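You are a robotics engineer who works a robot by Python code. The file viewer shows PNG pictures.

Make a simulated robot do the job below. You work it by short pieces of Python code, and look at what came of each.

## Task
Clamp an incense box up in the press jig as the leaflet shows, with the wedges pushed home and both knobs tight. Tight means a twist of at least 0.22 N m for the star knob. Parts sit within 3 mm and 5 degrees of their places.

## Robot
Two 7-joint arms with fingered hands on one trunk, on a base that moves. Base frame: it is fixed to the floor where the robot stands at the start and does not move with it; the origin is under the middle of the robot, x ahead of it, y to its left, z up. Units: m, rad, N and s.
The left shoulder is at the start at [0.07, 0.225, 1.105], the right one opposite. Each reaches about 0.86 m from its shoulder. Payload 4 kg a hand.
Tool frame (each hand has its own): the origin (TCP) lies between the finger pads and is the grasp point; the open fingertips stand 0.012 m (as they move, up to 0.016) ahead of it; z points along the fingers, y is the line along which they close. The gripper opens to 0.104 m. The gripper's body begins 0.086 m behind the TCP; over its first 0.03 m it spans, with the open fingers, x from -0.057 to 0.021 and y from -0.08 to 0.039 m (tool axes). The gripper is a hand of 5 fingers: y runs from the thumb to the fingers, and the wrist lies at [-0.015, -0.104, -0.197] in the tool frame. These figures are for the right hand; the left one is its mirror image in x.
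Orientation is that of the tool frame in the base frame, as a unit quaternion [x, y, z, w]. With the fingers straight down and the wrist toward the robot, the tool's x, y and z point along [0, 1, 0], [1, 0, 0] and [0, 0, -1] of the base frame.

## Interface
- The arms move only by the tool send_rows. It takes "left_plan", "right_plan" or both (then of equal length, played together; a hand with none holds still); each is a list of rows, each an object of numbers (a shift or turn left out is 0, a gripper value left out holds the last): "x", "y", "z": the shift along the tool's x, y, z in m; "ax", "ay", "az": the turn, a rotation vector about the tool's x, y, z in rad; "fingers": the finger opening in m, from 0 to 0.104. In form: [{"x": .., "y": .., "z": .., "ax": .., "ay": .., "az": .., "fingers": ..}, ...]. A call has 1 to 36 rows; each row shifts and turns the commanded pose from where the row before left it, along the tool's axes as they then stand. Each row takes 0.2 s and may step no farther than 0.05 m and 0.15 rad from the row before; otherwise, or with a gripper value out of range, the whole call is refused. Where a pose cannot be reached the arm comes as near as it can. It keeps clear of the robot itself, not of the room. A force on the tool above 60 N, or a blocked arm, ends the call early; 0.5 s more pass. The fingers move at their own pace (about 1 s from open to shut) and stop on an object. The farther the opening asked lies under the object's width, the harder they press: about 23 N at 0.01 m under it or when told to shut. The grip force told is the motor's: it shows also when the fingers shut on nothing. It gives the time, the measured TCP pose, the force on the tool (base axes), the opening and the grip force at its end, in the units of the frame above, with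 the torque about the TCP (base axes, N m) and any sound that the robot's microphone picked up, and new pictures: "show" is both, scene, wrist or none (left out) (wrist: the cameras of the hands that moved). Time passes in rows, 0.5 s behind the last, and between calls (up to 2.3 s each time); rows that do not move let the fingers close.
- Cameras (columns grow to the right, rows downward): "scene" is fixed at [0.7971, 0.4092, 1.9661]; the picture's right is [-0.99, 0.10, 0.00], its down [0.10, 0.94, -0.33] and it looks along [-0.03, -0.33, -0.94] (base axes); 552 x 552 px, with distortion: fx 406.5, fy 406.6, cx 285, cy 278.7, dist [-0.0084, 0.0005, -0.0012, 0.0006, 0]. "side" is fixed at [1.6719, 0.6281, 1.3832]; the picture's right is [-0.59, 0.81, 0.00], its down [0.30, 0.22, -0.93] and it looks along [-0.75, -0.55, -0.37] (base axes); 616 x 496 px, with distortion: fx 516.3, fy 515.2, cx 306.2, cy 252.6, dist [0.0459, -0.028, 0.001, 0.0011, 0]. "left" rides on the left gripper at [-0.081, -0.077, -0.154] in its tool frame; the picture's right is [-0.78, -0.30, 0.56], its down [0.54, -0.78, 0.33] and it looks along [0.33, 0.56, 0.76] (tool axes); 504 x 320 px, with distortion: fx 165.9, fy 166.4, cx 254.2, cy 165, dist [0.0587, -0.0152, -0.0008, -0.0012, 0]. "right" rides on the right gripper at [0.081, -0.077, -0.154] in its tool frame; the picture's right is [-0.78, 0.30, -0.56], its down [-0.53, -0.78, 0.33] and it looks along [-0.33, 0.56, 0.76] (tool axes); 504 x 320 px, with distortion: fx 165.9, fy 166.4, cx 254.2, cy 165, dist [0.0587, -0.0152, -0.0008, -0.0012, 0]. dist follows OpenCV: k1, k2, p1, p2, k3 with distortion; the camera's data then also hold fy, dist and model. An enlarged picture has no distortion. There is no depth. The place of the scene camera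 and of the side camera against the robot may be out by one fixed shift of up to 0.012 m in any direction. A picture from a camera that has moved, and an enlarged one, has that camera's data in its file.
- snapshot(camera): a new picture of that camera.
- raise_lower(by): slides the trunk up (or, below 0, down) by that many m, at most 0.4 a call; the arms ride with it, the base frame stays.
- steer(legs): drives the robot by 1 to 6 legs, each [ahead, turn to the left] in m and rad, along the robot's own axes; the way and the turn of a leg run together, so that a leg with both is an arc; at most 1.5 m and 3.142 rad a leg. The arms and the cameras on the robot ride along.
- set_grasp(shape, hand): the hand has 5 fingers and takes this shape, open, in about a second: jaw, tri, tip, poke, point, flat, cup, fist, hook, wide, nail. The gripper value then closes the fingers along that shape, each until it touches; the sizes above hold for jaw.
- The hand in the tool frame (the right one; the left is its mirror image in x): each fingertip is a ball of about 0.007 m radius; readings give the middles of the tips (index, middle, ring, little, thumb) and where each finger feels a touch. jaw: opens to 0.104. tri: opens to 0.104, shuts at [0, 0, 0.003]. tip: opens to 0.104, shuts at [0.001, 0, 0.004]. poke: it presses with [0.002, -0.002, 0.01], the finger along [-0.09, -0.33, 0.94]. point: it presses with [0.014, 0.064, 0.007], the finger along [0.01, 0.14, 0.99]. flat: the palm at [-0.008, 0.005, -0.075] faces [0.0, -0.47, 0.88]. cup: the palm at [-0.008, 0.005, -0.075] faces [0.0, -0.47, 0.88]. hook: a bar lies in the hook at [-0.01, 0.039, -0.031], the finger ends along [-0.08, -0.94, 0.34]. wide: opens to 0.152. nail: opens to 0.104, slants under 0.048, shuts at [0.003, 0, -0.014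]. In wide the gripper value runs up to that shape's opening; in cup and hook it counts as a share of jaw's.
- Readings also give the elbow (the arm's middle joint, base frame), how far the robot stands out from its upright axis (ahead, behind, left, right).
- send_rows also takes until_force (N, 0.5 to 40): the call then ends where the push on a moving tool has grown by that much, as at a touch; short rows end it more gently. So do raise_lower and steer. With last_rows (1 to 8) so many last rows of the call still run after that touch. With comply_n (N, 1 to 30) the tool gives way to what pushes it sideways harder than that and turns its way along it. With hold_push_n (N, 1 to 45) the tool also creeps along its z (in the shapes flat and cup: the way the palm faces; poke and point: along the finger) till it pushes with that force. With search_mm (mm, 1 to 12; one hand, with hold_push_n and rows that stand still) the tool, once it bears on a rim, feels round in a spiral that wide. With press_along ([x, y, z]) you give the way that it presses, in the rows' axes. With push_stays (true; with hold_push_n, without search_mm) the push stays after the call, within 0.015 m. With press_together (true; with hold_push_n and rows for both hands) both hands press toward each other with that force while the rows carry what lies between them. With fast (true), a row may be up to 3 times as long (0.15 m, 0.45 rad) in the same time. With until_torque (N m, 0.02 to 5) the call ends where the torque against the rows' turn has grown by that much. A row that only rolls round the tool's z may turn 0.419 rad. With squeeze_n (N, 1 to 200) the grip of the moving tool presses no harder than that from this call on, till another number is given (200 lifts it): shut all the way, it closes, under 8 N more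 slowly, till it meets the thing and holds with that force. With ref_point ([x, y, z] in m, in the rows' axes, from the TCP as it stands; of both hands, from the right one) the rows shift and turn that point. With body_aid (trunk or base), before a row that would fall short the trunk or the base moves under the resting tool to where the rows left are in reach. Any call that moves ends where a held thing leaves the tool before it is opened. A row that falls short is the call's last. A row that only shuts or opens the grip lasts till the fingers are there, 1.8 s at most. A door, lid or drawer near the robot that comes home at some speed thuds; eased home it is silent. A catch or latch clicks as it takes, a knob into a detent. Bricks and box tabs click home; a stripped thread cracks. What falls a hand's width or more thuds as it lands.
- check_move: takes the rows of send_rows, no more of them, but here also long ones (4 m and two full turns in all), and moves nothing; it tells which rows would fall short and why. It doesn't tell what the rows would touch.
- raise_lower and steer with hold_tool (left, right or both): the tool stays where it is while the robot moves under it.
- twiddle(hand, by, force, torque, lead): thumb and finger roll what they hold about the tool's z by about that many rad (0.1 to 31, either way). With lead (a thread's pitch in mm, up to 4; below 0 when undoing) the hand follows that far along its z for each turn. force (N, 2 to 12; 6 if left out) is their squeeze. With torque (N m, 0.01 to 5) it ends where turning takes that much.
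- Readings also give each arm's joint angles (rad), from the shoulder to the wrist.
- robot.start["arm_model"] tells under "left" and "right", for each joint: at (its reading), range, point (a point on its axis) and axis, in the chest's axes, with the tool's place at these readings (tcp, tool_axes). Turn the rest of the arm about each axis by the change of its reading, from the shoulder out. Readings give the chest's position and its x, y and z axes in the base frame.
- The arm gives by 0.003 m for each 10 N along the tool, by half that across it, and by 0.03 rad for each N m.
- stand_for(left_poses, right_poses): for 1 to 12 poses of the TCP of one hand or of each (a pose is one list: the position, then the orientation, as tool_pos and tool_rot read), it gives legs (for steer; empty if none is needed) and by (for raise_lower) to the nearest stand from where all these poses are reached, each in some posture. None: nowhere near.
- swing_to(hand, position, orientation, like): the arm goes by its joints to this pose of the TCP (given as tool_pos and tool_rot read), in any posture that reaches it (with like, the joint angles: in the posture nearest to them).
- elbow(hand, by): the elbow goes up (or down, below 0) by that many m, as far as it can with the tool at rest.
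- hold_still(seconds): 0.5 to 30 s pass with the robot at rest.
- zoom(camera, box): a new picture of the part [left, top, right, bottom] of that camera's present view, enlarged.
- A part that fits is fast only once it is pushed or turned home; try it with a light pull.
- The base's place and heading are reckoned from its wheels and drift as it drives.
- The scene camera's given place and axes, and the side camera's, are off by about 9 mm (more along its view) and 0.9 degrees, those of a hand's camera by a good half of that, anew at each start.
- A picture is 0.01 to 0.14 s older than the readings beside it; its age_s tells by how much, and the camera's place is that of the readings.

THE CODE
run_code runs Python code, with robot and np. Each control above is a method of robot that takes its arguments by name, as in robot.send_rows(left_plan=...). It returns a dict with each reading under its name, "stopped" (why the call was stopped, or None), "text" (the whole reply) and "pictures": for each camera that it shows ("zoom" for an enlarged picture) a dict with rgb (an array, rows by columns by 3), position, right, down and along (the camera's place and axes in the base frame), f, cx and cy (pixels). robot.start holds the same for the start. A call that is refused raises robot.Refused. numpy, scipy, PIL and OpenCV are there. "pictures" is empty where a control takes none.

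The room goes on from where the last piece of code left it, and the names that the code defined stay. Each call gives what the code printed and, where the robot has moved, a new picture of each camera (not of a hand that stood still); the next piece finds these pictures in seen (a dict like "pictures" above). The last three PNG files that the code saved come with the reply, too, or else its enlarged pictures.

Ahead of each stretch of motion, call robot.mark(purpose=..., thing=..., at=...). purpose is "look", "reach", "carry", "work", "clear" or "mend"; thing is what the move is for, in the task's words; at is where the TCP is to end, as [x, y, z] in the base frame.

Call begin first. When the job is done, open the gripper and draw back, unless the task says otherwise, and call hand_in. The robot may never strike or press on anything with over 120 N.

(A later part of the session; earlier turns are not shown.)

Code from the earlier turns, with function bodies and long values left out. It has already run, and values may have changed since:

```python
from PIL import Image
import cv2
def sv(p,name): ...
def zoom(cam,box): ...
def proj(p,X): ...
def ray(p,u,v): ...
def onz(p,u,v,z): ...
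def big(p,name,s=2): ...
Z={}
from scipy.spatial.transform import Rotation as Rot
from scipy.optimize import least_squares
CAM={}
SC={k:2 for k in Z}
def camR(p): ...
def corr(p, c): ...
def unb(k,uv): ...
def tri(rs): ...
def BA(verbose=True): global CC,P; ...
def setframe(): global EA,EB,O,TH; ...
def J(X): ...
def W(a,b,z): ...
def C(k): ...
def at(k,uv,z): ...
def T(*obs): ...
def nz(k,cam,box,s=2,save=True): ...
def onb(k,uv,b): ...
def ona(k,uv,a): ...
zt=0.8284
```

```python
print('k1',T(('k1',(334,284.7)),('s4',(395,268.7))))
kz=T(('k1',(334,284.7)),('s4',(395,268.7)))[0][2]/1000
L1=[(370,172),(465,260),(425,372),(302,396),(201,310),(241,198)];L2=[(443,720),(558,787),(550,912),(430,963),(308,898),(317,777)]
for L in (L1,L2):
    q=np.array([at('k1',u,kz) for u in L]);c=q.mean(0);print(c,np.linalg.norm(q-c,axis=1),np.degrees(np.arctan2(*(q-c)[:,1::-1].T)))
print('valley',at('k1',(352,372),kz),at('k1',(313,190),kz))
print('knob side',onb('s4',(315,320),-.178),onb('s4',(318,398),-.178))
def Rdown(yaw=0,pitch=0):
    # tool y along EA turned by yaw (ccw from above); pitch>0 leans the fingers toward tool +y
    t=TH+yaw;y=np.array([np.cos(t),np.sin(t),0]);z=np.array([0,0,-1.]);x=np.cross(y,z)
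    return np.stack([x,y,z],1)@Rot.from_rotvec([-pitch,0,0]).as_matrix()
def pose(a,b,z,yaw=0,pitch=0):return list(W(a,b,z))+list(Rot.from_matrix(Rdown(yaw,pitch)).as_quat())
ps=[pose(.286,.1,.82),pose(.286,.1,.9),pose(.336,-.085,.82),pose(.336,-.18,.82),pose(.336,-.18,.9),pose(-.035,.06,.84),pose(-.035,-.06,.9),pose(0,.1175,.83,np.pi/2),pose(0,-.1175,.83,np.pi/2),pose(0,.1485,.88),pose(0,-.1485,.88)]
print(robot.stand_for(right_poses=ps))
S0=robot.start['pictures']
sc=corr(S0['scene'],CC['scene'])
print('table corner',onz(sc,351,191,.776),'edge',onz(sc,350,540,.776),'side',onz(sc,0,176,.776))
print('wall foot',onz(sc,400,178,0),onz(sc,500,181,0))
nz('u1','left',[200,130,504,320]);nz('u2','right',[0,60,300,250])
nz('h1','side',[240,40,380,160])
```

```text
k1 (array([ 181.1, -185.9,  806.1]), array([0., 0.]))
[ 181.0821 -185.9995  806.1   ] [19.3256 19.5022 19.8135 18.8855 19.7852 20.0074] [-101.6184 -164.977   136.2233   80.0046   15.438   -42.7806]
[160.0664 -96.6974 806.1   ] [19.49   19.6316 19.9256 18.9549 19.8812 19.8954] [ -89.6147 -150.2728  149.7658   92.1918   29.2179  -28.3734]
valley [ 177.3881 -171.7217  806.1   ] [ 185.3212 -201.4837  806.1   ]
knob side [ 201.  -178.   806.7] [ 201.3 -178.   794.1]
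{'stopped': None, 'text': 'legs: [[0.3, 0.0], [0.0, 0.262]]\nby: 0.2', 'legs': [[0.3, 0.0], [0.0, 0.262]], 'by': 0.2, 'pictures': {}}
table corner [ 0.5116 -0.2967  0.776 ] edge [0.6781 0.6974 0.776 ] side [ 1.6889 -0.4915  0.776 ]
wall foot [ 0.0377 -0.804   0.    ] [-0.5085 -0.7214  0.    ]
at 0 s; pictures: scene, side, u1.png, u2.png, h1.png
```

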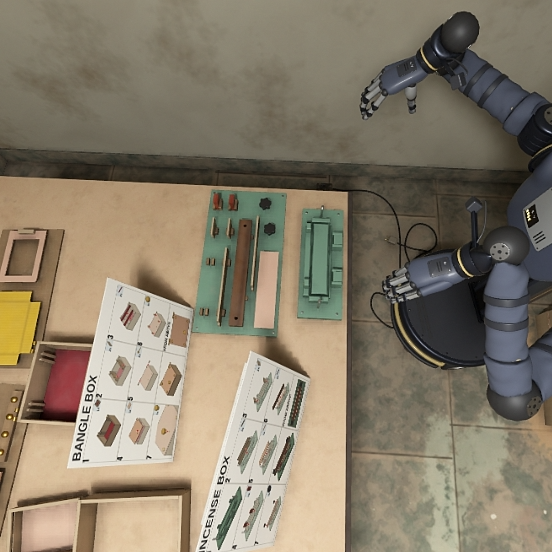

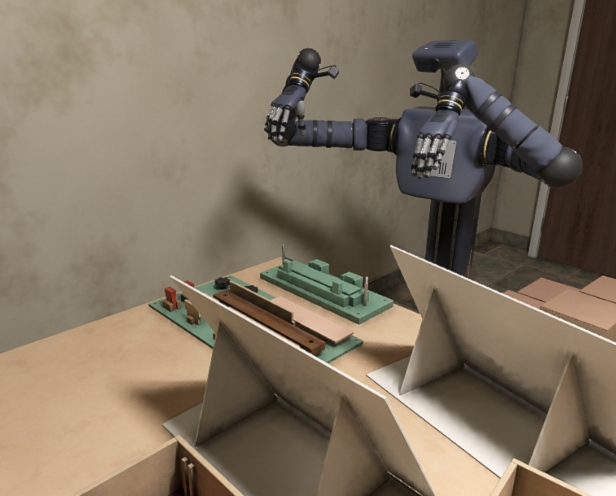

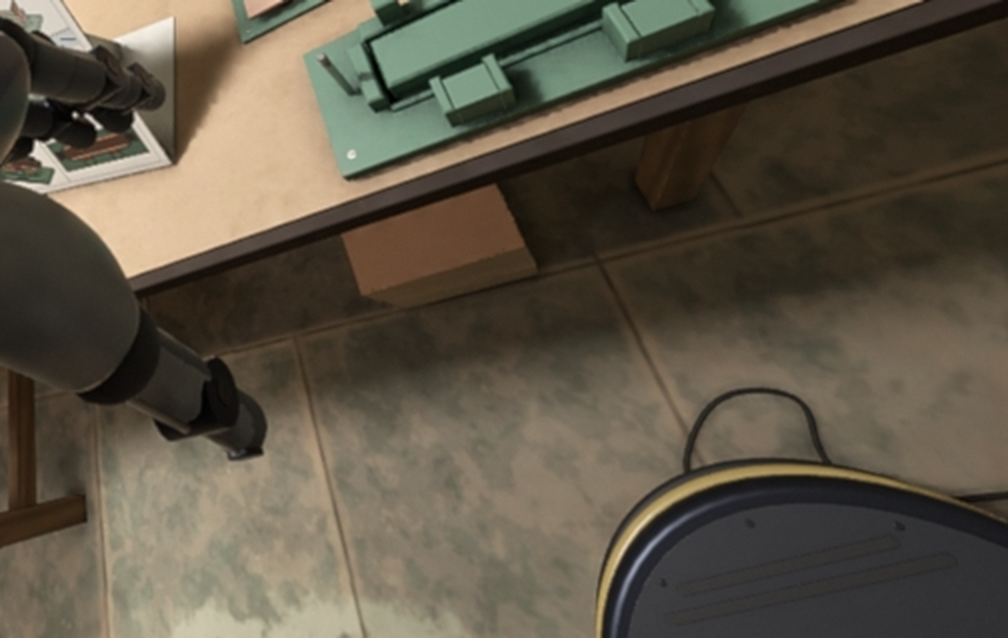

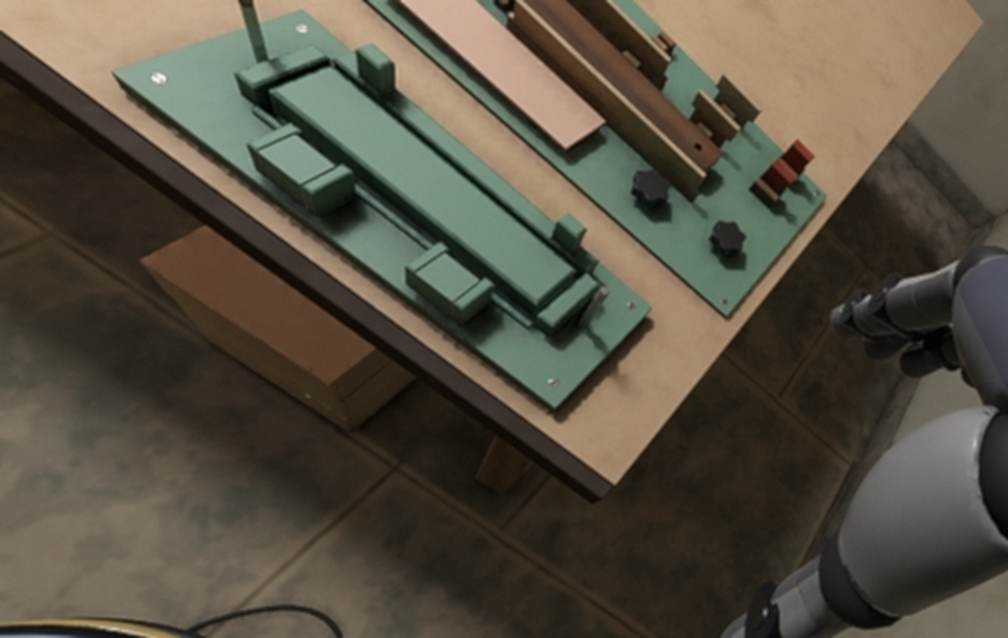

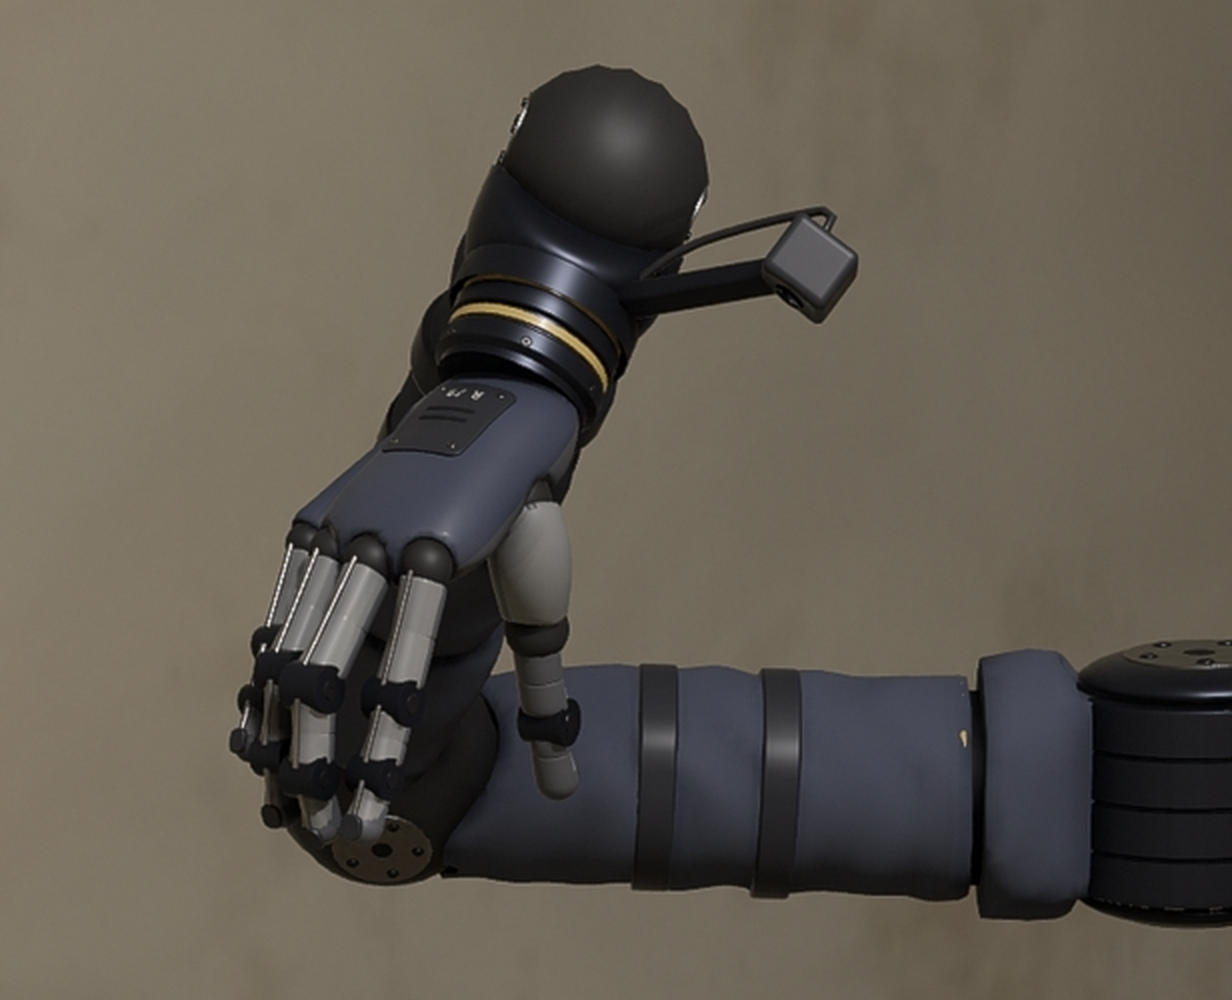

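```python
for k,uv in [('u1',(655,210)),('u1',(697,200)),('u1',(538,272)),('u1',(405,306)),('u2',(500,493)),('u2',(355,428)),('u1',(600,560)),('u1',(770,460))]:
    print(k,uv,onz(C(k),*unb(k,uv),0.0 if uv[1]<500 and uv[0]!=770 else 0.2))
AM=robot.start['arm_model']
def fk(hand,q):
    m=AM[hand];R=np.eye(3);t=np.zeros(3);pts=[]
    for i in range(7):
        a=np.array(m['axis'][i]);p=np.array(m['point'][i]);pts.append(R@p+t)
        Ri=Rot.from_rotvec(a/np.linalg.norm(a)*(q[i]-m['at'][i])).as_matrix()
        t=t+R@(p-Ri@p);R=R@Ri
    return R@np.array(m['tcp'])+t,R@np.array(m['tool_axes']).T,pts
def ik(hand,pos,Rm,base,q0):
    bx,by,bh,dz=base;Rb=Rot.from_rotvec([0,0,bh]).as_matrix()
    p=Rb.T@(np.array(pos)-[bx,by,1.1055+dz]);Rr=Rb.T@Rm
    lo,hi=np.array(AM[hand]['range']).T
    def f(q):
        a,b,_=fk(hand,q);return np.r_[(a-p)*10,Rot.from_matrix(b@Rr.T).as_rotvec()*2,0.003*(q-q0),0.02*np.maximum(0,np.maximum(lo+.25-q,q-hi+.25))]
    s=least_squares(f,np.clip(q0,lo+1e-3,hi-1e-3),bounds=(lo,hi))
    q=s.x;return q,np.linalg.norm(s.fun[:6]),np.min(np.minimum(q-lo,hi-q)),Rb@fk(hand,q)[2][3]+[bx,by,1.1055+dz]
q0=np.array(AM['right']['at'])
ps=[pose(.286,.1,.82),pose(.237,.05,.81),pose(.336,-.085,.82),pose(.336,-.18,.82),pose(.336,-.18,.9),pose(-.035,.06,.84),pose(-.035,-.06,.92),pose(0,.1175,.83,np.pi/2),pose(0,-.1175,.83,np.pi/2),pose(0,.1485,.88),pose(0,-.1485,.88)]
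for base in [(.27,0,0,0),(.3,0,0,0),(.3,0,0,.1),(.3,0.04,0.26,.1),(.3,0,0,.2)]:
    print(base)
    for p in ps:
        q,e,m,el=ik('right',p[:3],Rot.from_quat(p[3:]).as_matrix(),base,q0);print('  ',np.round(J(p[:3]),3),q.round(2),round(e,3),round(m,2),el.round(2))
```

```text
u1 (655, 210) [ 0.6037 -0.1803  0.    ]
u1 (697, 200) [ 0.5912 -0.2389  0.    ]
u1 (538, 272) [0.589  0.0354 0.    ]
u1 (405, 306) [0.6312 0.2827 0.    ]
u2 (500, 493) [ 0.6    -0.2291  0.    ]
u2 (355, 428) [0.5976 0.034  0.    ]
u1 (600, 560) [0.2196 0.1767 0.2   ]
u1 (770, 460) [ 0.2681 -0.0583  0.2   ]
(0.27, 0, 0, 0)
   [0.286 0.1   0.82 ] [ 1.21  0.1  -1.23  1.14 -2.61  1.39 -2.  ] 0.0 0.25 [ 0.65 -0.24  0.99]
   [0.237 0.05  0.81 ] [ 1.13  0.31 -1.25  1.5  -2.62  1.49 -1.9 ] 0.0 0.25 [ 0.63 -0.31  0.97]
   [ 0.336 -0.085  0.82 ] [ 1.12  0.5  -1.07  1.3  -2.51  1.28 -2.26] 0.0 0.35 [ 0.61 -0.37  0.98]
   [ 0.336 -0.18   0.82 ] [ 1.05  0.7  -0.99  1.38 -2.43  1.21 -2.39] 0.0 0.43 [ 0.57 -0.42  0.98]
   [ 0.336 -0.18   0.9  ] [ 1.18  0.71 -0.96  1.42 -2.35  1.36 -2.43] 0.0 0.51 [ 0.59 -0.43  1.02]
   [-0.035  0.06   0.84 ] [ 1.57  0.14 -1.83  2.26 -2.21  1.81 -0.85] 0.0 0.2 [ 0.67 -0.25  1.1 ]
   [-0.035 -0.06   0.92 ] [ 1.68  0.53 -1.58  2.51 -1.95  1.89 -1.06] 0.227 0.0 [ 0.63 -0.38  1.14]
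   [-0.     0.118  0.83 ] [ 1.57  0.43 -1.82  1.98 -1.82  0.71 -2.9 ] 0.0 0.1 [ 0.65 -0.34  1.1 ]
   [ 0.    -0.118  0.83 ] [ 2.14  0.97 -2.57  2.39 -1.94  0.4  -3.  ] 0.334 0.0 [ 0.51 -0.49  1.2 ]
   [0.    0.149 0.88 ] [ 1.6  -0.02 -1.68  1.93 -2.14  1.8  -1.05] 0.0 0.21 [ 0.67 -0.2   1.11]
   [-0.    -0.149  0.88 ] [ 0.91  0.91 -0.94  2.51 -2.31  1.94 -1.73] 0.357 0.0 [ 0.52 -0.48  0.98]
(0.3, 0, 0, 0)
   [0.286 0.1   0.82 ] [ 1.18  0.16 -1.25  1.3  -2.61  1.46 -1.93] 0.0 0.25 [ 0.68 -0.26  0.99]
   [0.237 0.05  0.81 ] [ 1.12  0.35 -1.28  1.63 -2.62  1.55 -1.83] 0.0 0.24 [ 0.66 -0.32  0.97]
   [ 0.336 -0.085  0.82 ] [ 1.07  0.57 -1.06  1.46 -2.53  1.33 -2.2 ] 0.0 0.33 [ 0.63 -0.39  0.98]
   [ 0.336 -0.18   0.82 ] [ 1.    0.77 -0.97  1.52 -2.44  1.25 -2.33] 0.0 0.42 [ 0.58 -0.44  0.98]
   [ 0.336 -0.18   0.9  ] [ 1.13  0.78 -0.94  1.56 -2.35  1.4  -2.37] 0.0 0.51 [ 0.6  -0.45  1.01]
   [-0.035  0.06   0.84 ] [ 1.63  0.07 -1.87  2.32 -2.15  1.81 -0.7 ] 0.0 0.19 [ 0.7  -0.23  1.12]
   [-0.035 -0.06   0.92 ] [ 1.73  0.43 -1.6   2.51 -1.83  1.91 -0.94] 0.381 0.0 [ 0.67 -0.35  1.16]
   [-0.     0.118  0.83 ] [ 1.41  0.46 -1.67  2.08 -1.96  0.87 -2.84] 0.0 0.17 [ 0.67 -0.35  1.06]
   [ 0.    -0.118  0.83 ] [ 2.13  1.04 -2.57  2.47 -1.97  0.45 -3.  ] 0.286 0.0 [ 0.53 -0.5   1.19]
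   [0.    0.149 0.88 ] [ 1.65 -0.06 -1.71  2.   -2.07  1.8  -0.93] 0.0 0.21 [ 0.7  -0.18  1.13]
   [-0.    -0.149  0.88 ] [ 0.96  0.88 -0.98  2.51 -2.22  2.   -1.67] 0.561 0.0 [ 0.56 -0.47  0.99]
(0.3, 0, 0, 0.1)
   [0.286 0.1   0.82 ] [ 1.12  0.14 -1.45  1.15 -2.63  1.23 -1.81] 0.0 0.23 [ 0.67 -0.25  1.07]
   [0.237 0.05  0.81 ] [ 1.11  0.34 -1.55  1.48 -2.65  1.3  -1.66] 0.0 0.22 [ 0.66 -0.32  1.07]
   [ 0.336 -0.085  0.82 ] [ 0.97  0.53 -1.16  1.32 -2.62  1.12 -2.14] 0.0 0.24 [ 0.62 -0.38  1.05]
   [ 0.336 -0.18   0.82 ] [ 0.86  0.71 -1.01  1.39 -2.55  1.05 -2.3 ] 0.0 0.31 [ 0.57 -0.43  1.04]
   [ 0.336 -0.18   0.9  ] [ 0.97  0.76 -0.98  1.51 -2.46  1.21 -2.32] 0.0 0.4 [ 0.58 -0.44  1.07]
   [-0.035  0.06   0.84 ] [ 1.3   0.1  -2.01  2.19 -2.52  1.84 -0.79] 0.0 0.17 [ 0.69 -0.24  1.11]
   [-0.035 -0.06   0.92 ] [ 1.34  0.45 -1.82  2.51 -2.41  1.99 -0.95] 0.276 0.0 [ 0.67 -0.35  1.13]
   [-0.     0.118  0.83 ] [ 1.3   0.42 -1.86  1.95 -2.17  0.68 -2.8 ] 0.0 0.2 [ 0.67 -0.34  1.12]
   [ 0.    -0.118  0.83 ] [ 1.79  0.98 -2.57  2.26 -2.21  0.25 -3.  ] 0.107 0.0 [ 0.56 -0.49  1.23]
   [0.    0.149 0.88 ] [ 1.34 -0.05 -1.82  1.92 -2.4   1.81 -0.98] 0.0 0.2 [ 0.69 -0.19  1.13]
   [-0.    -0.149  0.88 ] [ 0.47  0.94 -1.06  2.51 -2.86  1.73 -1.74] 0.311 0.0 [ 0.47 -0.48  1.02]
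(0.3, 0.04, 0.26, 0.1)
   [0.286 0.1   0.82 ] [ 1.03  0.64 -1.36  1.54 -2.64  1.31 -1.69] 0.0 0.22 [ 0.7  -0.27  1.07]
   [0.237 0.05  0.81 ] [ 1.02  0.81 -1.47  1.79 -2.68  1.32 -1.55] 0.0 0.19 [ 0.68 -0.32  1.08]
   [ 0.336 -0.085  0.82 ] [ 0.71  0.99 -0.95  1.58 -2.57  1.08 -2.06] 0.0 0.29 [ 0.63 -0.38  1.07]
   [ 0.336 -0.18   0.82 ] [ 0.64  1.21 -0.96  1.58 -2.43  0.87 -2.13] 0.0 0.43 [ 0.59 -0.43  1.11]
   [ 0.336 -0.18   0.9  ] [ 0.79  1.3  -0.97  1.69 -2.29  1.01 -2.19] 0.0 0.57 [ 0.58 -0.44  1.14]
   [-0.035  0.06   0.84 ] [ 1.39  0.35 -2.2   2.43 -2.53  1.86 -0.48] 0.0 0.08 [ 0.75 -0.18  1.14]
   [-0.035 -0.06   0.92 ] [ 1.4   0.63 -1.95  2.51 -2.22  2.01 -0.75] 0.835 0.0 [ 0.73 -0.26  1.15]
   [-0.     0.118  0.83 ] [ 1.07  0.89 -1.67  2.21 -2.34  0.76 -2.79] 0.0 0.21 [ 0.68 -0.35  1.1 ]
   [ 0.    -0.118  0.83 ] [-0.62  1.95 -0.41  2.31 -2.61 -0.03 -2.76] 0.0 0.2 [ 0.58 -0.44  1.29]
   [0.    0.149 0.88 ] [ 1.45  0.27 -1.95  2.22 -2.33  1.83 -0.7 ] 0.0 0.18 [ 0.75 -0.14  1.16]
   [-0.    -0.149  0.88 ] [ 1.33  1.79 -2.15  2.51 -2.86  0.9  -1.51] 0.64 0.0 [ 0.46 -0.49  1.21]
(0.3, 0, 0, 0.2)
   [0.286 0.1   0.82 ] [ 1.05  0.02 -1.62  0.84 -2.64  0.97 -1.73] 0.0 0.23 [ 0.66 -0.21  1.14]
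   [0.237 0.05  0.81 ] [ 1.08  0.23 -1.79  1.23 -2.67  1.05 -1.49] 0.0 0.19 [ 0.66 -0.28  1.15]
   [ 0.336 -0.085  0.82 ] [ 0.95  0.44 -1.38  1.05 -2.64  0.85 -2.01] 0.0 0.22 [ 0.62 -0.35  1.13]
   [ 0.336 -0.18   0.82 ] [ 0.8   0.61 -1.13  1.13 -2.63  0.8  -2.24] 0.0 0.24 [ 0.58 -0.4   1.12]
   [ 0.336 -0.18   0.9  ] [ 0.84  0.69 -1.02  1.34 -2.58  1.   -2.29] 0.0 0.29 [ 0.57 -0.42  1.14]
   [-0.035  0.06   0.84 ] [ 1.17  0.06 -2.21  1.96 -2.69  1.66 -0.74] 0.0 0.17 [ 0.67 -0.23  1.16]
   [-0.035 -0.06   0.92 ] [ 1.38  0.39 -2.31  2.43 -2.76  1.73 -0.68] 0.0 0.08 [ 0.67 -0.34  1.23]
   [-0.     0.118  0.83 ] [ 1.16  0.34 -1.99  1.72 -2.33  0.49 -2.79] 0.0 0.21 [ 0.66 -0.32  1.17]
   [ 0.    -0.118  0.83 ] [ 1.47  0.86 -2.5   1.98 -2.53  0.08 -2.79] 0.0 0.06 [ 0.59 -0.47  1.27]
   [0.    0.149 0.88 ] [ 1.1  -0.04 -1.92  1.74 -2.65  1.7  -1.03] 0.0 0.21 [ 0.66 -0.19  1.15]
   [-0.    -0.149  0.88 ] [ 1.52  0.59 -2.57  2.36 -2.86  1.44 -0.71] 0.178 0.0 [ 0.65 -0.4   1.27]
at 0 s; pictures: none, as the robot has not moved
```

```python
ps=[pose(.286,.1,.825),pose(.286,.1,.89),pose(.336,-.085,.825),pose(.336,-.18,.83),pose(.336,-.18,.89),pose(-.035,.06,.85),pose(-.035,-.06,.91),pose(0,.1175,.835,np.pi/2),pose(0,-.1175,.835,np.pi/2),pose(0,-.1175,.9,np.pi/2),pose(0,.1485,.88),pose(0,-.1485,.88),pose(0,-.1485,.91,.6)]
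import itertools,time
t0=time.time()
for base in itertools.product([.17,.21,.25],[0],[-.17,0],[0,.06,.12]):
    out=[ik('right',p[:3],Rot.from_quat(p[3:]).as_matrix(),base,q0) for p in ps]
    print(base,'err',np.round([o[1] for o in out],2),'m',np.round([o[2] for o in out],2))
print(time.time()-t0)
```

```text
(0.17, 0, -0.17, 0) err [0.38 0.33 0.22 0.1  0.07 0.   0.   0.38 0.57 0.7  0.   0.   0.  ] m [0.   0.   0.09 0.07 0.05 0.22 0.22 0.   0.   0.   0.21 0.27 0.36]
(0.17, 0, -0.17, 0.06) err [0.47 0.37 0.31 0.18 0.1  0.   0.   0.34 0.48 0.58 0.   0.   0.  ] m [0.   0.   0.09 0.09 0.07 0.23 0.23 0.   0.   0.   0.22 0.25 0.38]
(0.17, 0, -0.17, 0.12) err [0.6  0.46 0.44 0.31 0.18 0.   0.   0.32 0.24 0.48 0.   0.   0.  ] m [0.   0.   0.09 0.09 0.09 0.21 0.21 0.   0.   0.   0.23 0.18 0.38]
(0.17, 0, 0, 0) err [0.08 0.04 0.   0.   0.   0.   0.   0.25 0.54 0.66 0.   0.   0.  ] m [0.09 0.09 0.4  0.31 0.3  0.21 0.18 0.   0.   0.   0.22 0.17 0.22]
(0.17, 0, 0, 0.06) err [0.16 0.08 0.01 0.   0.   0.   0.   0.21 0.44 0.55 0.   0.   0.  ] m [0.09 0.09 0.1  0.28 0.31 0.22 0.2  0.   0.   0.   0.24 0.21 0.24]
(0.17, 0, 0, 0.12) err [0.29 0.15 0.13 0.02 0.   0.   0.   0.18 0.35 0.44 0.   0.   0.  ] m [0.09 0.09 0.09 0.08 0.28 0.21 0.2  0.   0.   0.   0.23 0.15 0.3 ]
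(0.21, 0, -0.17, 0) err [0.11 0.07 0.   0.   0.   0.   0.   0.24 0.47 0.61 0.   0.   0.  ] m [0.   0.   0.38 0.33 0.33 0.21 0.19 0.   0.   0.   0.23 0.17 0.22]
(0.21, 0, -0.17, 0.06) err [0.19 0.1  0.   0.   0.   0.   0.   0.2  0.38 0.48 0.   0.   0.  ] m [0.   0.   0.11 0.31 0.33 0.22 0.21 0.   0.   0.   0.24 0.21 0.24]
(0.21, 0, -0.17, 0.12) err [0.31 0.18 0.13 0.   0.   0.   0.   0.18 0.3  0.38 0.   0.   0.  ] m [0.   0.   0.09 0.12 0.31 0.21 0.2  0.   0.   0.   0.23 0.15 0.3 ]
(0.21, 0, 0, 0) err [0.   0.   0.   0.   0.   0.   0.   0.11 0.45 0.58 0.   0.   0.  ] m [0.33 0.36 0.41 0.46 0.44 0.2  0.06 0.   0.   0.   0.21 0.03 0.09]
(0.21, 0, 0, 0.06) err [0.   0.   0.   0.   0.   0.   0.   0.07 0.35 0.46 0.   0.   0.  ] m [0.29 0.33 0.37 0.44 0.46 0.2  0.08 0.   0.   0.   0.22 0.08 0.11]
(0.21, 0, 0, 0.12) err [0.01 0.   0.   0.   0.   0.   0.   0.04 0.26 0.36 0.   0.   0.  ] m [0.1  0.29 0.36 0.42 0.44 0.2  0.15 0.   0.   0.   0.23 0.1  0.17]
(0.25, 0, -0.17, 0) err [0.   0.   0.   0.   0.   0.   0.   0.1  0.38 0.52 0.   0.   0.  ] m [0.16 0.18 0.39 0.46 0.46 0.21 0.07 0.   0.   0.   0.22 0.03 0.08]
(0.25, 0, -0.17, 0.06) err [0.   0.   0.   0.   0.   0.   0.   0.06 0.28 0.39 0.   0.   0.  ] m [0.11 0.17 0.35 0.42 0.46 0.2  0.09 0.   0.   0.   0.22 0.08 0.1 ]
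(0.25, 0, -0.17, 0.12) err [0.04 0.   0.   0.   0.   0.   0.   0.03 0.2  0.29 0.   0.   0.  ] m [0.   0.12 0.33 0.39 0.42 0.21 0.16 0.   0.   0.   0.23 0.1  0.17]
(0.25, 0, 0, 0) err [0.   0.   0.   0.   0.   0.   0.12 0.   0.38 0.5  0.   0.22 0.1 ] m [0.28 0.34 0.37 0.45 0.5  0.2  0.   0.01 0.   0.   0.21 0.   0.  ]
(0.25, 0, 0, 0.06) err [0.   0.   0.   0.   0.   0.   0.07 0.   0.27 0.39 0.   0.11 0.05] m [0.25 0.28 0.31 0.4  0.45 0.19 0.   0.13 0.   0.   0.21 0.   0.  ]
(0.25, 0, 0, 0.12) err [0.   0.   0.   0.   0.   0.   0.   0.   0.17 0.28 0.   0.   0.  ] m [0.24 0.25 0.27 0.35 0.4  0.22 0.04 0.19 0.   0.   0.22 0.03 0.05]
82.319162607193
at 0 s; pictures: none, as the robot has not moved
```

```python
_AX={h:[np.array(a)/np.linalg.norm(a) for a in AM[h]['axis']] for h in AM}
_K={h:[np.array([[0,-a[2],a[1]],[a[2],0,-a[0]],[-a[1],a[0],0]]) for a in _AX[h]] for h in AM}
def fk2(hand,q):
    m=AM[hand];R=np.eye(3);t=np.zeros(3);pts=[];ax=[]
    for i in range(7):
        p=np.array(m['point'][i]);pts.append(R@p+t);ax.append(R@_AX[hand][i]);K=_K[hand][i];d=q[i]-m['at'][i]
        Ri=np.eye(3)+np.sin(d)*K+(1-np.cos(d))*K@K
        t=t+R@(p-Ri@p);R=R@Ri
    return R@np.array(m['tcp'])+t,R@np.array(m['tool_axes']).T,np.array(pts),np.array(ax)
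def ik(hand,pos,Rm,base,q0):
    bx,by,bh,dz=base;Rb=Rot.from_rotvec([0,0,bh]).as_matrix()
    p=Rb.T@(np.array(pos)-[bx,by,1.1055+dz]);Rr=Rb.T@Rm
    lo,hi=np.array(AM[hand]['range']).T;q=np.array(q0,float)
    for it in range(60):
        a,b,pts,ax=fk2(hand,q)
        e=np.r_[(p-a)*10,Rot.from_matrix(Rr@b.T).as_rotvec()*2]
        Jm=np.vstack([np.cross(ax,a-pts).T*10,ax.T*2])
        w=0.02**2;g=np.maximum(0,lo+.3-q)-np.maximum(0,q-hi+.3);wl=0.08**2*(g!=0)
        dq=np.linalg.solve(Jm.T@Jm+np.diag(w+wl+0.01),Jm.T@e+w*(q0-q)+wl*g)
        q=np.clip(q+dq*min(1,0.3/np.abs(dq).max()),lo,hi)
    return q,np.linalg.norm(e),np.min(np.minimum(q-lo,hi-q)),Rb@pts[3]+[bx,by,1.1055+dz]
qB=np.array([1.1,0.6,-1.1,1.5,0.7,-1.3,0.9])
for base in [(.21,0,0,0),(.22,0,0,0.06),(.22,0,0,0.12),(.24,0,0,0.12),(.24,0.02,0.0,0.15)]:
    print(base)
    for p in ps:
        q,e,m,el=ik('right',p[:3],Rot.from_quat(p[3:]).as_matrix(),base,qB);print('  ',np.round(J(p[:3]),3),q.round(2),round(e,3),round(m,2),el.round(2))
```

```text
(0.21, 0, 0, 0)
   [0.286 0.1   0.825] [ 1.29 -0.06 -1.19  0.7   0.57 -1.2   0.96] 0.001 0.34 [ 0.6  -0.19  1.02]
   [0.286 0.1   0.89 ] [ 1.38 -0.04 -1.16  0.76  0.62 -1.31  0.93] 0.001 0.36 [ 0.6  -0.19  1.05]
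   [ 0.336 -0.085  0.825] [ 1.24  0.34 -1.11  0.92  0.7  -1.13  0.73] 0.0 0.75 [ 0.58 -0.32  1.01]
   [ 0.336 -0.18   0.83 ] [ 1.2   0.55 -1.06  1.03  0.78 -1.11  0.61] 0.0 0.9 [ 0.55 -0.38  1.01]
   [ 0.336 -0.18   0.89 ] [ 1.28  0.56 -1.03  1.06  0.82 -1.22  0.59] 0.0 0.78 [ 0.56 -0.39  1.03]
   [-0.035  0.06   0.85 ] [ 1.45  0.25 -1.67  2.13  0.82 -1.82  2.  ] 0.001 0.19 [ 0.6  -0.29  1.06]
   [-0.035 -0.06   0.91 ] [ 1.57  0.66 -1.56  2.45  0.97 -1.81  1.89] 0.001 0.06 [ 0.55 -0.41  1.1 ]
   [-0.     0.118  0.835] [ 1.07  0.36 -1.18  1.77  1.23 -1.19 -0.15] 0.0 0.74 [ 0.56 -0.32  0.96]
   [ 0.    -0.118  0.835] [ 0.83  1.04 -0.92  2.07  1.58 -1.16 -0.56] 0.001 0.45 [ 0.42 -0.5   0.99]
   [ 0.    -0.118  0.9  ] [ 0.91  1.01 -0.79  2.1   1.66 -1.32 -0.47] 0.001 0.42 [ 0.44 -0.5   1.  ]
   [0.    0.149 0.88 ] [ 1.46  0.02 -1.56  1.78  0.85 -1.8   1.83] 0.001 0.21 [ 0.61 -0.21  1.07]
   [-0.    -0.149  0.88 ] [ 1.05  1.   -1.13  2.48  0.74 -1.73  1.44] 0.001 0.03 [ 0.45 -0.49  1.02]
   [-0.    -0.149  0.91 ] [ 1.06  1.22 -1.    2.43  1.09 -1.27  0.75] 0.001 0.09 [ 0.4  -0.53  1.05]
(0.22, 0, 0, 0.06)
   [0.286 0.1   0.825] [ 1.2  -0.07 -1.22  0.68  0.52 -1.11  1.01] 0.001 0.34 [ 0.6  -0.18  1.05]
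   [0.286 0.1   0.89 ] [ 1.28 -0.02 -1.19  0.8   0.57 -1.25  0.99] 0.001 0.38 [ 0.61 -0.2   1.08]
   [ 0.336 -0.085  0.825] [ 1.15  0.34 -1.14  0.9   0.65 -1.04  0.78] 0.0 0.74 [ 0.58 -0.32  1.04]
   [ 0.336 -0.18   0.83 ] [ 1.11  0.55 -1.09  1.01  0.74 -1.01  0.66] 0.0 0.95 [ 0.55 -0.38  1.04]
   [ 0.336 -0.18   0.89 ] [ 1.18  0.58 -1.06  1.09  0.78 -1.13  0.65] 0.0 0.88 [ 0.56 -0.39  1.07]
   [-0.035  0.06   0.85 ] [ 1.22  0.25 -1.68  2.1   0.59 -1.85  1.94] 0.001 0.16 [ 0.59 -0.29  1.05]
   [-0.035 -0.06   0.91 ] [ 1.34  0.66 -1.61  2.46  0.71 -1.83  1.88] 0.001 0.05 [ 0.56 -0.41  1.1 ]
   [-0.     0.118  0.835] [ 0.99  0.38 -1.28  1.75  1.16 -1.07 -0.18] 0.0 0.77 [ 0.56 -0.33  1.  ]
   [ 0.    -0.118  0.835] [ 0.76  1.05 -1.03  2.04  1.51 -1.01 -0.62] 0.001 0.47 [ 0.42 -0.5   1.04]
   [ 0.    -0.118  0.9  ] [ 0.83  1.06 -0.92  2.11  1.59 -1.15 -0.54] 0.001 0.4 [ 0.43 -0.51  1.06]
   [0.    0.149 0.88 ] [ 1.27  0.03 -1.57  1.77  0.65 -1.81  1.81] 0.001 0.2 [ 0.61 -0.21  1.07]
   [-0.    -0.149  0.88 ] [ 0.81  1.   -1.14  2.47  0.5  -1.66  1.43] 0.001 0.05 [ 0.44 -0.49  1.04]
   [-0.    -0.149  0.91 ] [ 0.93  1.24 -1.12  2.44  0.87 -1.14  0.8 ] 0.001 0.08 [ 0.39 -0.53  1.1 ]
(0.22, 0, 0, 0.12)
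   [0.286 0.1   0.825] [ 1.15 -0.16 -1.27  0.44  0.52 -0.92  1.  ] 0.002 0.24 [ 0.59 -0.15  1.1 ]
   [0.286 0.1   0.89 ] [ 1.21 -0.06 -1.22  0.69  0.52 -1.12  1.01] 0.001 0.34 [ 0.6  -0.19  1.11]
   [ 0.336 -0.085  0.825] [ 1.09  0.28 -1.16  0.75  0.62 -0.89  0.77] 0.001 0.68 [ 0.58 -0.3   1.08]
   [ 0.336 -0.18   0.83 ] [ 1.04  0.49 -1.11  0.88  0.72 -0.87  0.65] 0.0 0.85 [ 0.55 -0.36  1.08]
   [ 0.336 -0.18   0.89 ] [ 1.11  0.55 -1.09  1.01  0.74 -1.01  0.66] 0.0 0.95 [ 0.55 -0.38  1.1 ]
   [-0.035  0.06   0.85 ] [ 0.87  0.27 -1.52  2.    0.24 -1.84  1.7 ] 0.001 0.17 [ 0.54 -0.29  1.02]
   [-0.035 -0.06   0.91 ] [ 0.99  0.67 -1.5   2.39  0.4  -1.84  1.71] 0.001 0.12 [ 0.52 -0.41  1.08]
   [-0.     0.118  0.835] [ 0.93  0.37 -1.34  1.65  1.12 -0.95 -0.24] 0.001 0.77 [ 0.54 -0.33  1.04]
   [ 0.    -0.118  0.835] [ 0.69  1.01 -1.11  1.94  1.46 -0.9  -0.71] 0.001 0.57 [ 0.42 -0.5   1.08]
   [ 0.    -0.118  0.9  ] [ 0.76  1.05 -1.03  2.05  1.51 -1.02 -0.62] 0.001 0.47 [ 0.42 -0.5   1.1 ]
   [0.    0.149 0.88 ] [ 1.01  0.03 -1.5   1.7   0.37 -1.79  1.68] 0.001 0.21 [ 0.57 -0.21  1.05]
   [-0.    -0.149  0.88 ] [ 0.68  0.99 -1.21  2.37  0.32 -1.53  1.45] 0.001 0.14 [ 0.42 -0.49  1.08]
   [-0.    -0.149  0.91 ] [ 0.81  1.22 -1.22  2.37  0.67 -1.02  0.84] 0.001 0.14 [ 0.39 -0.53  1.14]
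(0.24, 0, 0, 0.12)
   [0.286 0.1   0.825] [ 1.1  -0.06 -1.26  0.69  0.45 -1.04  1.08] 0.001 0.34 [ 0.61 -0.19  1.08]
   [0.286 0.1   0.89 ] [ 1.17  0.01 -1.23  0.87  0.49 -1.2   1.07] 0.0 0.41 [ 0.62 -0.21  1.1 ]
   [ 0.336 -0.085  0.825] [ 1.05  0.35 -1.16  0.91  0.59 -0.95  0.85] 0.0 0.75 [ 0.59 -0.32  1.07]
   [ 0.336 -0.18   0.83 ] [ 1.01  0.56 -1.12  1.03  0.69 -0.91  0.73] 0.0 0.96 [ 0.56 -0.38  1.08]
   [ 0.336 -0.18   0.89 ] [ 1.07  0.61 -1.09  1.15  0.72 -1.04  0.72] 0.0 0.97 [ 0.56 -0.4   1.1 ]
   [-0.035  0.06   0.85 ] [ 0.87  0.27 -1.57  2.05  0.25 -1.88  1.76] 0.001 0.13 [ 0.56 -0.29  1.02]
   [-0.035 -0.06   0.91 ] [ 1.02  0.66 -1.57  2.44  0.4  -1.87  1.79] 0.001 0.07 [ 0.54 -0.41  1.08]
   [-0.     0.118  0.835] [ 0.93  0.4  -1.39  1.72  1.08 -0.94 -0.17] 0.001 0.79 [ 0.56 -0.33  1.04]
   [ 0.    -0.118  0.835] [ 0.7   1.06 -1.17  2.01  1.44 -0.85 -0.67] 0.001 0.51 [ 0.43 -0.5   1.09]
   [ 0.    -0.118  0.9  ] [ 0.77  1.1  -1.07  2.12  1.5  -0.98 -0.58] 0.001 0.4 [ 0.43 -0.51  1.11]
   [0.    0.149 0.88 ] [ 1.05  0.03 -1.56  1.76  0.42 -1.82  1.76] 0.001 0.19 [ 0.6  -0.21  1.06]
   [-0.    -0.149  0.88 ] [ 0.65  1.01 -1.23  2.43  0.28 -1.55  1.49] 0.001 0.08 [ 0.43 -0.49  1.08]
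   [-0.    -0.149  0.91 ] [ 0.79  1.25 -1.24  2.43  0.62 -1.02  0.89] 0.001 0.08 [ 0.4  -0.53  1.15]
(0.24, 0.02, 0.0, 0.15)
   [0.286 0.1   0.825] [ 1.06 -0.04 -1.26  0.64  0.44 -0.97  1.08] 0.001 0.36 [ 0.6  -0.17  1.1 ]
   [0.286 0.1   0.89 ] [ 1.12  0.04 -1.23  0.86  0.48 -1.14  1.07] 0.0 0.44 [ 0.61 -0.2   1.12]
   [ 0.336 -0.085  0.825] [ 1.02  0.35 -1.17  0.83  0.6  -0.86  0.81] 0.0 0.75 [ 0.58 -0.3   1.1 ]
   [ 0.336 -0.18   0.83 ] [ 0.98  0.55 -1.12  0.92  0.71 -0.81  0.67] 0.0 0.89 [ 0.56 -0.36  1.1 ]
   [ 0.336 -0.18   0.89 ] [ 1.04  0.61 -1.09  1.08  0.73 -0.95  0.68] 0.0 1.02 [ 0.56 -0.38  1.12]
   [-0.035  0.06   0.85 ] [ 0.69  0.34 -1.47  2.04  0.08 -1.81  1.62] 0.001 0.2 [ 0.51 -0.29  1.01]
   [-0.035 -0.06   0.91 ] [ 0.75  0.74 -1.4   2.42  0.21 -1.8   1.6 ] 0.001 0.09 [ 0.49 -0.41  1.07]
   [-0.     0.118  0.835] [ 0.89  0.44 -1.41  1.7   1.09 -0.87 -0.23] 0.001 0.82 [ 0.55 -0.33  1.06]
   [ 0.    -0.118  0.835] [ 0.63  1.07 -1.15  1.93  1.48 -0.81 -0.8 ] 0.001 0.58 [ 0.42 -0.49  1.12]
   [ 0.    -0.118  0.9  ] [ 0.7   1.13 -1.08  2.06  1.52 -0.92 -0.7 ] 0.001 0.46 [ 0.42 -0.5   1.14]
   [0.    0.149 0.88 ] [ 0.9   0.09 -1.5   1.77  0.26 -1.8   1.66] 0.001 0.21 [ 0.57 -0.21  1.05]
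   [-0.    -0.149  0.88 ] [ 0.59  1.07 -1.26  2.37  0.21 -1.42  1.5 ] 0.001 0.14 [ 0.41 -0.49  1.11]
   [-0.    -0.149  0.91 ] [ 0.73  1.3  -1.28  2.37  0.55 -0.89  0.88] 0.001 0.14 [ 0.39 -0.52  1.18]
at 0 s; pictures: none, as the robot has not moved
```

```python
def und(p,uv):
    K=np.array([[p['f'],0,p['cx']],[0,p['fy'],p['cy']],[0,0,1]])
    x,y=cv2.undistortPoints(np.array([[uv]],float),K,np.array(p['dist']))[0,0]
    d=p['along']+x*p['right']+y*p['down'];return p['position'],d/np.linalg.norm(d)
sd=corr(S0['side'],CC['side'])
print('bangle top R',tri([und(sc,(107,279)),und(sd,(171,276))]),'bot R',onz(sc,194,309,.776),'top L',onz(sc,68,467,.99))
print('incense top R',tri([und(sc,(251,351)),und(sd,(392,246))]),'bot R',onz(sc,309,377,.776))
base=(.22,0,0,.1)
for tgt in [pose(.286,.1,.92),pose(.2,.05,1.0),pose(.15,0.0,1.05)]:
    q1,e,m,el=ik('right',tgt[:3],Rot.from_quat(tgt[3:]).as_matrix(),base,qB);print(np.round(tgt[:3],3),q1)
    for t in np.linspace(0,1,11):
        a,b,pts,_=fk2('right',q0+(q1-q0)*t);print('  ',(a+[.22,0,1.2055]).round(2),b[:,2].round(2))
```

```text
bangle top R [1.1986 0.0318 1.0405] bot R [1.0474 0.0518 0.776 ] top L [1.2896 0.441  0.99  ]
incense top R [0.8671 0.2435 1.0391] bot R [0.7289 0.2886 0.776 ]
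[ 0.952 -0.003  0.92 ] [ 1.2664 -0.0266 -1.1967  0.7862  0.5584 -1.2285  0.9959]
   [ 0.69 -0.3   1.24] [ 0.  0. -1.]
   [ 0.72 -0.18  1.25] [-0.12  0.5  -0.86]
   [ 0.73 -0.09  1.3 ] [-0.28  0.86 -0.43]
   [ 0.76 -0.03  1.36] [-0.28  0.95  0.16]
   [ 0.82 -0.01  1.41] [-0.02  0.75  0.66]
   [ 0.9  -0.02  1.41] [0.43 0.41 0.8 ]
   [ 0.99 -0.03  1.36] [0.84 0.08 0.54]
   [ 1.05 -0.04  1.26] [ 0.99 -0.13  0.01]
   [ 1.06 -0.03  1.14] [ 0.82 -0.19 -0.54]
   [ 1.02 -0.02  1.02] [ 0.43 -0.13 -0.89]
   [ 0.95 -0.    0.92] [ 0.  0. -1.]
[ 0.859 -0.038  1.   ] [ 1.259   0.2614 -1.1479  1.475   0.6116 -1.6281  1.1547]
   [ 0.69 -0.3   1.24] [ 0.  0. -1.]
   [ 0.71 -0.17  1.26] [-0.08  0.5  -0.86]
   [ 0.7  -0.08  1.31] [-0.27  0.86 -0.43]
   [ 0.7  -0.02  1.38] [-0.33  0.93  0.18]
   [ 0.74 -0.02  1.44] [-0.1   0.7   0.71]
   [ 0.81 -0.03  1.46] [0.35 0.34 0.87]
   [ 0.89 -0.05  1.42] [0.8  0.03 0.6 ]
   [ 0.95 -0.06  1.33] [ 0.99 -0.13  0.04]
   [ 0.97 -0.06  1.21] [ 0.84 -0.13 -0.53]
   [ 0.93 -0.04  1.09] [ 0.45 -0.07 -0.89]
   [ 0.86 -0.04  1.  ] [ 0.  0. -1.]
[ 0.801 -0.079  1.05 ] [ 1.3797  0.4558 -1.2027  1.7802  0.805  -1.7417  1.282 ]
   [ 0.69 -0.3   1.24] [ 0.  0. -1.]
   [ 0.7  -0.17  1.26] [-0.08  0.5  -0.86]
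   [ 0.68 -0.08  1.31] [-0.28  0.86 -0.43]
   [ 0.66 -0.03  1.39] [-0.36  0.92  0.19]
   [ 0.69 -0.02  1.46] [-0.14  0.69  0.71]
   [ 0.75 -0.04  1.48] [0.34 0.35 0.87]
   [ 0.83 -0.06  1.45] [0.8  0.08 0.59]
   [ 0.89 -0.07  1.36] [ 1.   -0.04  0.02]
   [ 0.91 -0.07  1.25] [ 0.83 -0.05 -0.55]
   [ 0.87 -0.07  1.13] [ 0.43 -0.01 -0.9 ]
   [ 0.8  -0.08  1.05] [-0.  0. -1.]
at 0 s; pictures: none, as the robot has not moved
```

```python
LAST=None
def show(r,hand='right'):
    global LAST
    LAST=r
    print('t',r['time'],'stop',r['stopped'],'J',np.round(J(r[hand+'_tool_pos'])*1000,1),'F',r[hand+'_contact_force'],'Tq',r[hand+'_wrist_torque'],'open',r[hand+'_opening'],'grip',r[hand+'_gripper_force'])
    ks=[k for k in r if k not in robot.start and k!='pictures']
    if ks:print({k:r[k] for k in ks})
    return r
robot.mark(purpose='reach',thing='long wall',at=list(W(.286,.1005,.825)))
r=show(robot.raise_lower(by=0.10))
r=show(robot.steer(legs=[[0.22,0.0]]))
print(r['text'])
```

```text
t 1.8 stop None J [-138.9 -270.3 1241.2] F [0.1, 0.2, 0.0] Tq [0.04, 0.01, 0.0] open 0.1036 grip 0.1
t 3.9 stop None J [  81.  -234.2 1242.4] F [0.6, 0.1, 0.6] Tq [0.02, 0.04, -0.03] open 0.1036 grip 0.1
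time: 3.9
left_tool_pos: [0.7179, 0.1352, 1.2069]
left_tool_rot: [0.707, 0.707, -0.001, -0.001]
left_contact_force: [0.6, 0.0, 0.0]
left_wrist_torque: [0.0, 0.03, 0.01]
left_opening: 0.1035
left_gripper_force: 0.0
left_shape: jaw
left_fingertips: [[-0.0066, 0.0585, 0.0034], [0.0105, 0.0585, 0.0036], [0.0278, 0.0595, -0.0002], [0.0425, 0.057, -0.0194], [-0.0001, -0.0592, 0.0022]]
left_joint angles: [1.573, 0.597, -0.883, 1.984, 1.168, -2.012, 1.112]
left_elbow: [0.574, 0.3932, 1.219]
right_tool_pos: [0.6937, -0.2982, 1.2424]
right_tool_rot: [0.708, 0.706, -0.001, -0.001]
right_contact_force: [0.6, 0.1, 0.6]
right_wrist_torque: [0.02, 0.04, -0.03]
right_opening: 0.1036
right_gripper_force: 0.1
right_shape: jaw
right_fingertips: [[0.006, 0.0584, 0.003], [-0.0115, 0.059, 0.0042], [-0.0284, 0.0591, -0.0003], [-0.0431, 0.0568, -0.0193], [0.0003, -0.0586, 0.002]]
right_joint angles: [1.504, 0.979, -0.63, 1.969, -1.817, 1.993, -2.388]
right_elbow: [0.4844, -0.4942, 1.2114]
trunk travel left (down, up): [-0.701, 0.239]
robot x, y, heading: [0.2208, -0.0008, -0.003]
stands out: [0.572, 0.27, 0.475, 0.573]
chest position: [0.2215, -0.0011, 1.2062]
chest axes: [[1.0, -0.002, -0.0015], [0.002, 1.0, 0.0001], [0.0015, -0.0001, 1.0]]
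at 4 s; pictures: scene, right, left, side
```

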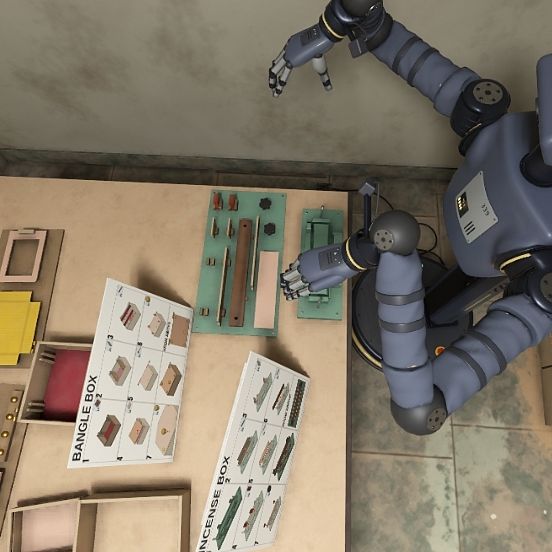

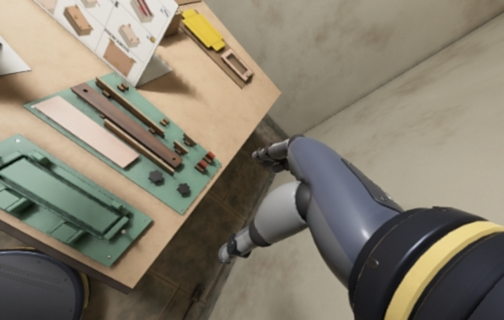

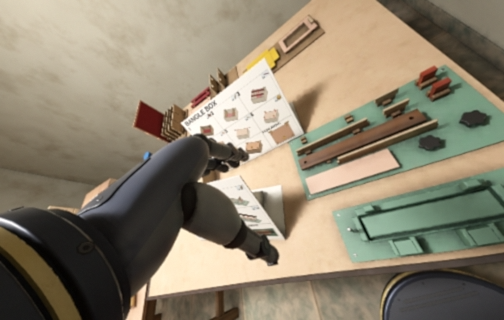

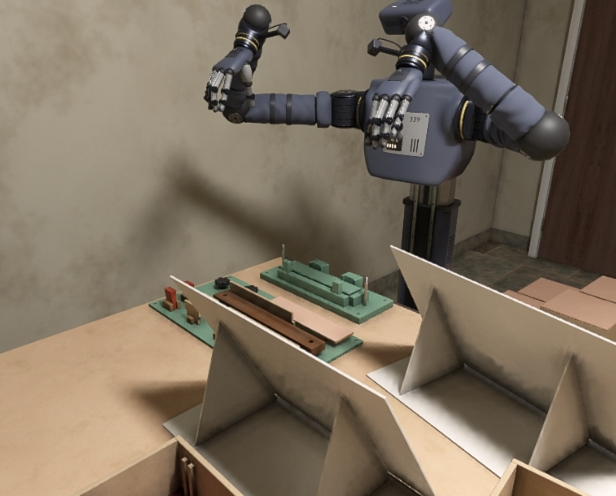

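```python
PJ={n:J(P[n]) for n in P}   # fixed model in the jig frame
CC0={k:v.copy() for k,v in CC.items()};O0,EA0,EB0,TH0=O.copy(),EA.copy(),EB.copy(),TH
FIX={c:corr(S0[c],CC0[c]) for c in('scene','side')}
def projd(p,X):
    X=np.atleast_2d(X)-p['position'];Xc=np.stack([X@p['right'],X@p['down'],X@p['along']],1)
    K=np.array([[p['f'],0,p['cx']],[0,p['fy'],p['cy']],[0,0,1]])
    return cv2.projectPoints(Xc,np.zeros(3),np.zeros(3),K,np.array(p['dist']))[0][:,0],Xc[:,2]
def snap(cam):return robot.snapshot(camera=cam)['pictures'][cam]
def zoom_at(cam,X,mag=6,p=None):
    p=p or snap(cam);h,w=p['rgb'].shape[:2]
    uv,d=projd(corr(p,CC[cam]),X);u,v=uv[0]
    if d[0]<=0 or not(3<u<w-3 and 3<v<h-3):return None
    bw,bh=w/mag,h/mag;l=np.clip(u-bw/2,0,w-bw);t=np.clip(v-bh/2,0,h-bh)
    return zoom(cam,[int(l),int(t),int(l)+int(round(bw)),int(t)+int(round(bh))])
HOBS=[]
def screws(cam,tag,names=('JFR','JNR','JFL','JNL','TFR','TNR','TFL','TNL')):
    p=snap(cam);tiles=[];out=[]
    for n in names:
        X=W(*PJ[n]);z=zoom_at(cam,X,p=p)
        if z is None:continue
        q=corr(z,CC[cam]);uv=proj(q,X)[0];rad=0.0038*q['f']/((X-q['position'])@q['along'])
        h,w=z['rgb'].shape[:2]
        if not(8<uv[0]<w-8 and 8<uv[1]<h-8):continue
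        R_=int(max(24,3.5*rad));M=np.array([[1,0,R_-uv[0]],[0,1,R_-uv[1]]])
        cr=cv2.warpAffine(z['rgb'],M,(2*R_+1,2*R_+1),borderMode=cv2.BORDER_REPLICATE).astype(float)
        g=cv2.GaussianBlur((cr[...,1]-cr[...,0])/(cr[...,1]+cr[...,0]+10),(0,0),0.8)
        bg=np.percentile(g,65);mask=(g<bg*0.55).astype(np.uint8)
        nl,lab,st,ce=cv2.connectedComponentsWithStats(mask)
        best=None
        for i in range(1,nl):
            x,y,ww,hh,ar=st[i]
            if x==0 or y==0 or x+ww>=2*R_+1 or y+hh>=2*R_+1 or ar<0.5*rad**2 or ar>7*rad**2:continue
            if best is None or np.linalg.norm(ce[i]-R_)<np.linalg.norm(ce[best]-R_):best=i
        t=cv2.resize(cr.astype(np.uint8),(200,200),interpolation=cv2.INTER_CUBIC);s=200/(2*R_+1)
        cv2.drawMarker(t,(100,100),(255,255,0),cv2.MARKER_CROSS,10,1)
        if best is not None and bg>0.04:
            c=ce[best];cv2.circle(t,tuple(int(round(v)) for v in (c+.5)*s-.5),2,(255,0,0),-1)
            out.append(dict(cam=cam,tag=tag,n=n,z={k:v for k,v in z.items() if k!='rgb'},uv=uv+c-R_));print(tag,cam,n,np.round(c-R_,1),round(rad,1))
        cv2.putText(t,cam[0]+' '+n,(3,15),0,.5,(255,255,255),1);tiles.append(t)
    return out,tiles
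def montage(tiles,name,nc=6):
    tiles=list(tiles)
    while len(tiles)%nc:tiles.append(np.zeros_like(tiles[0]))
    sv(np.vstack([np.hstack(tiles[i:i+nc]) for i in range(0,len(tiles),nc)]),name)
o1,t1=screws('right','p1');o2,t2=screws('left','p1');montage(t1+t2,'m.png')
```

```text
p1 right JFR [0.1 2.2] 7.8
p1 right JNR [0.7 3.1] 9.0
p1 right JFL [1.1 2.4] 9.6
p1 right TFR [0.2 2.6] 5.4
p1 right TNR [0.2 2.2] 6.8
p1 right TFL [1.5 1.7] 6.6
p1 left JFL [-2.6  0.9] 7.7
p1 left JNL [-3.9  2. ] 8.6
p1 left TFR [1.7 0.8] 8.0
p1 left TFL [-1.5 -0.1] 5.6
p1 left TNL [-2.5 -0.1] 6.7
at 4 s; pictures: m.png
```

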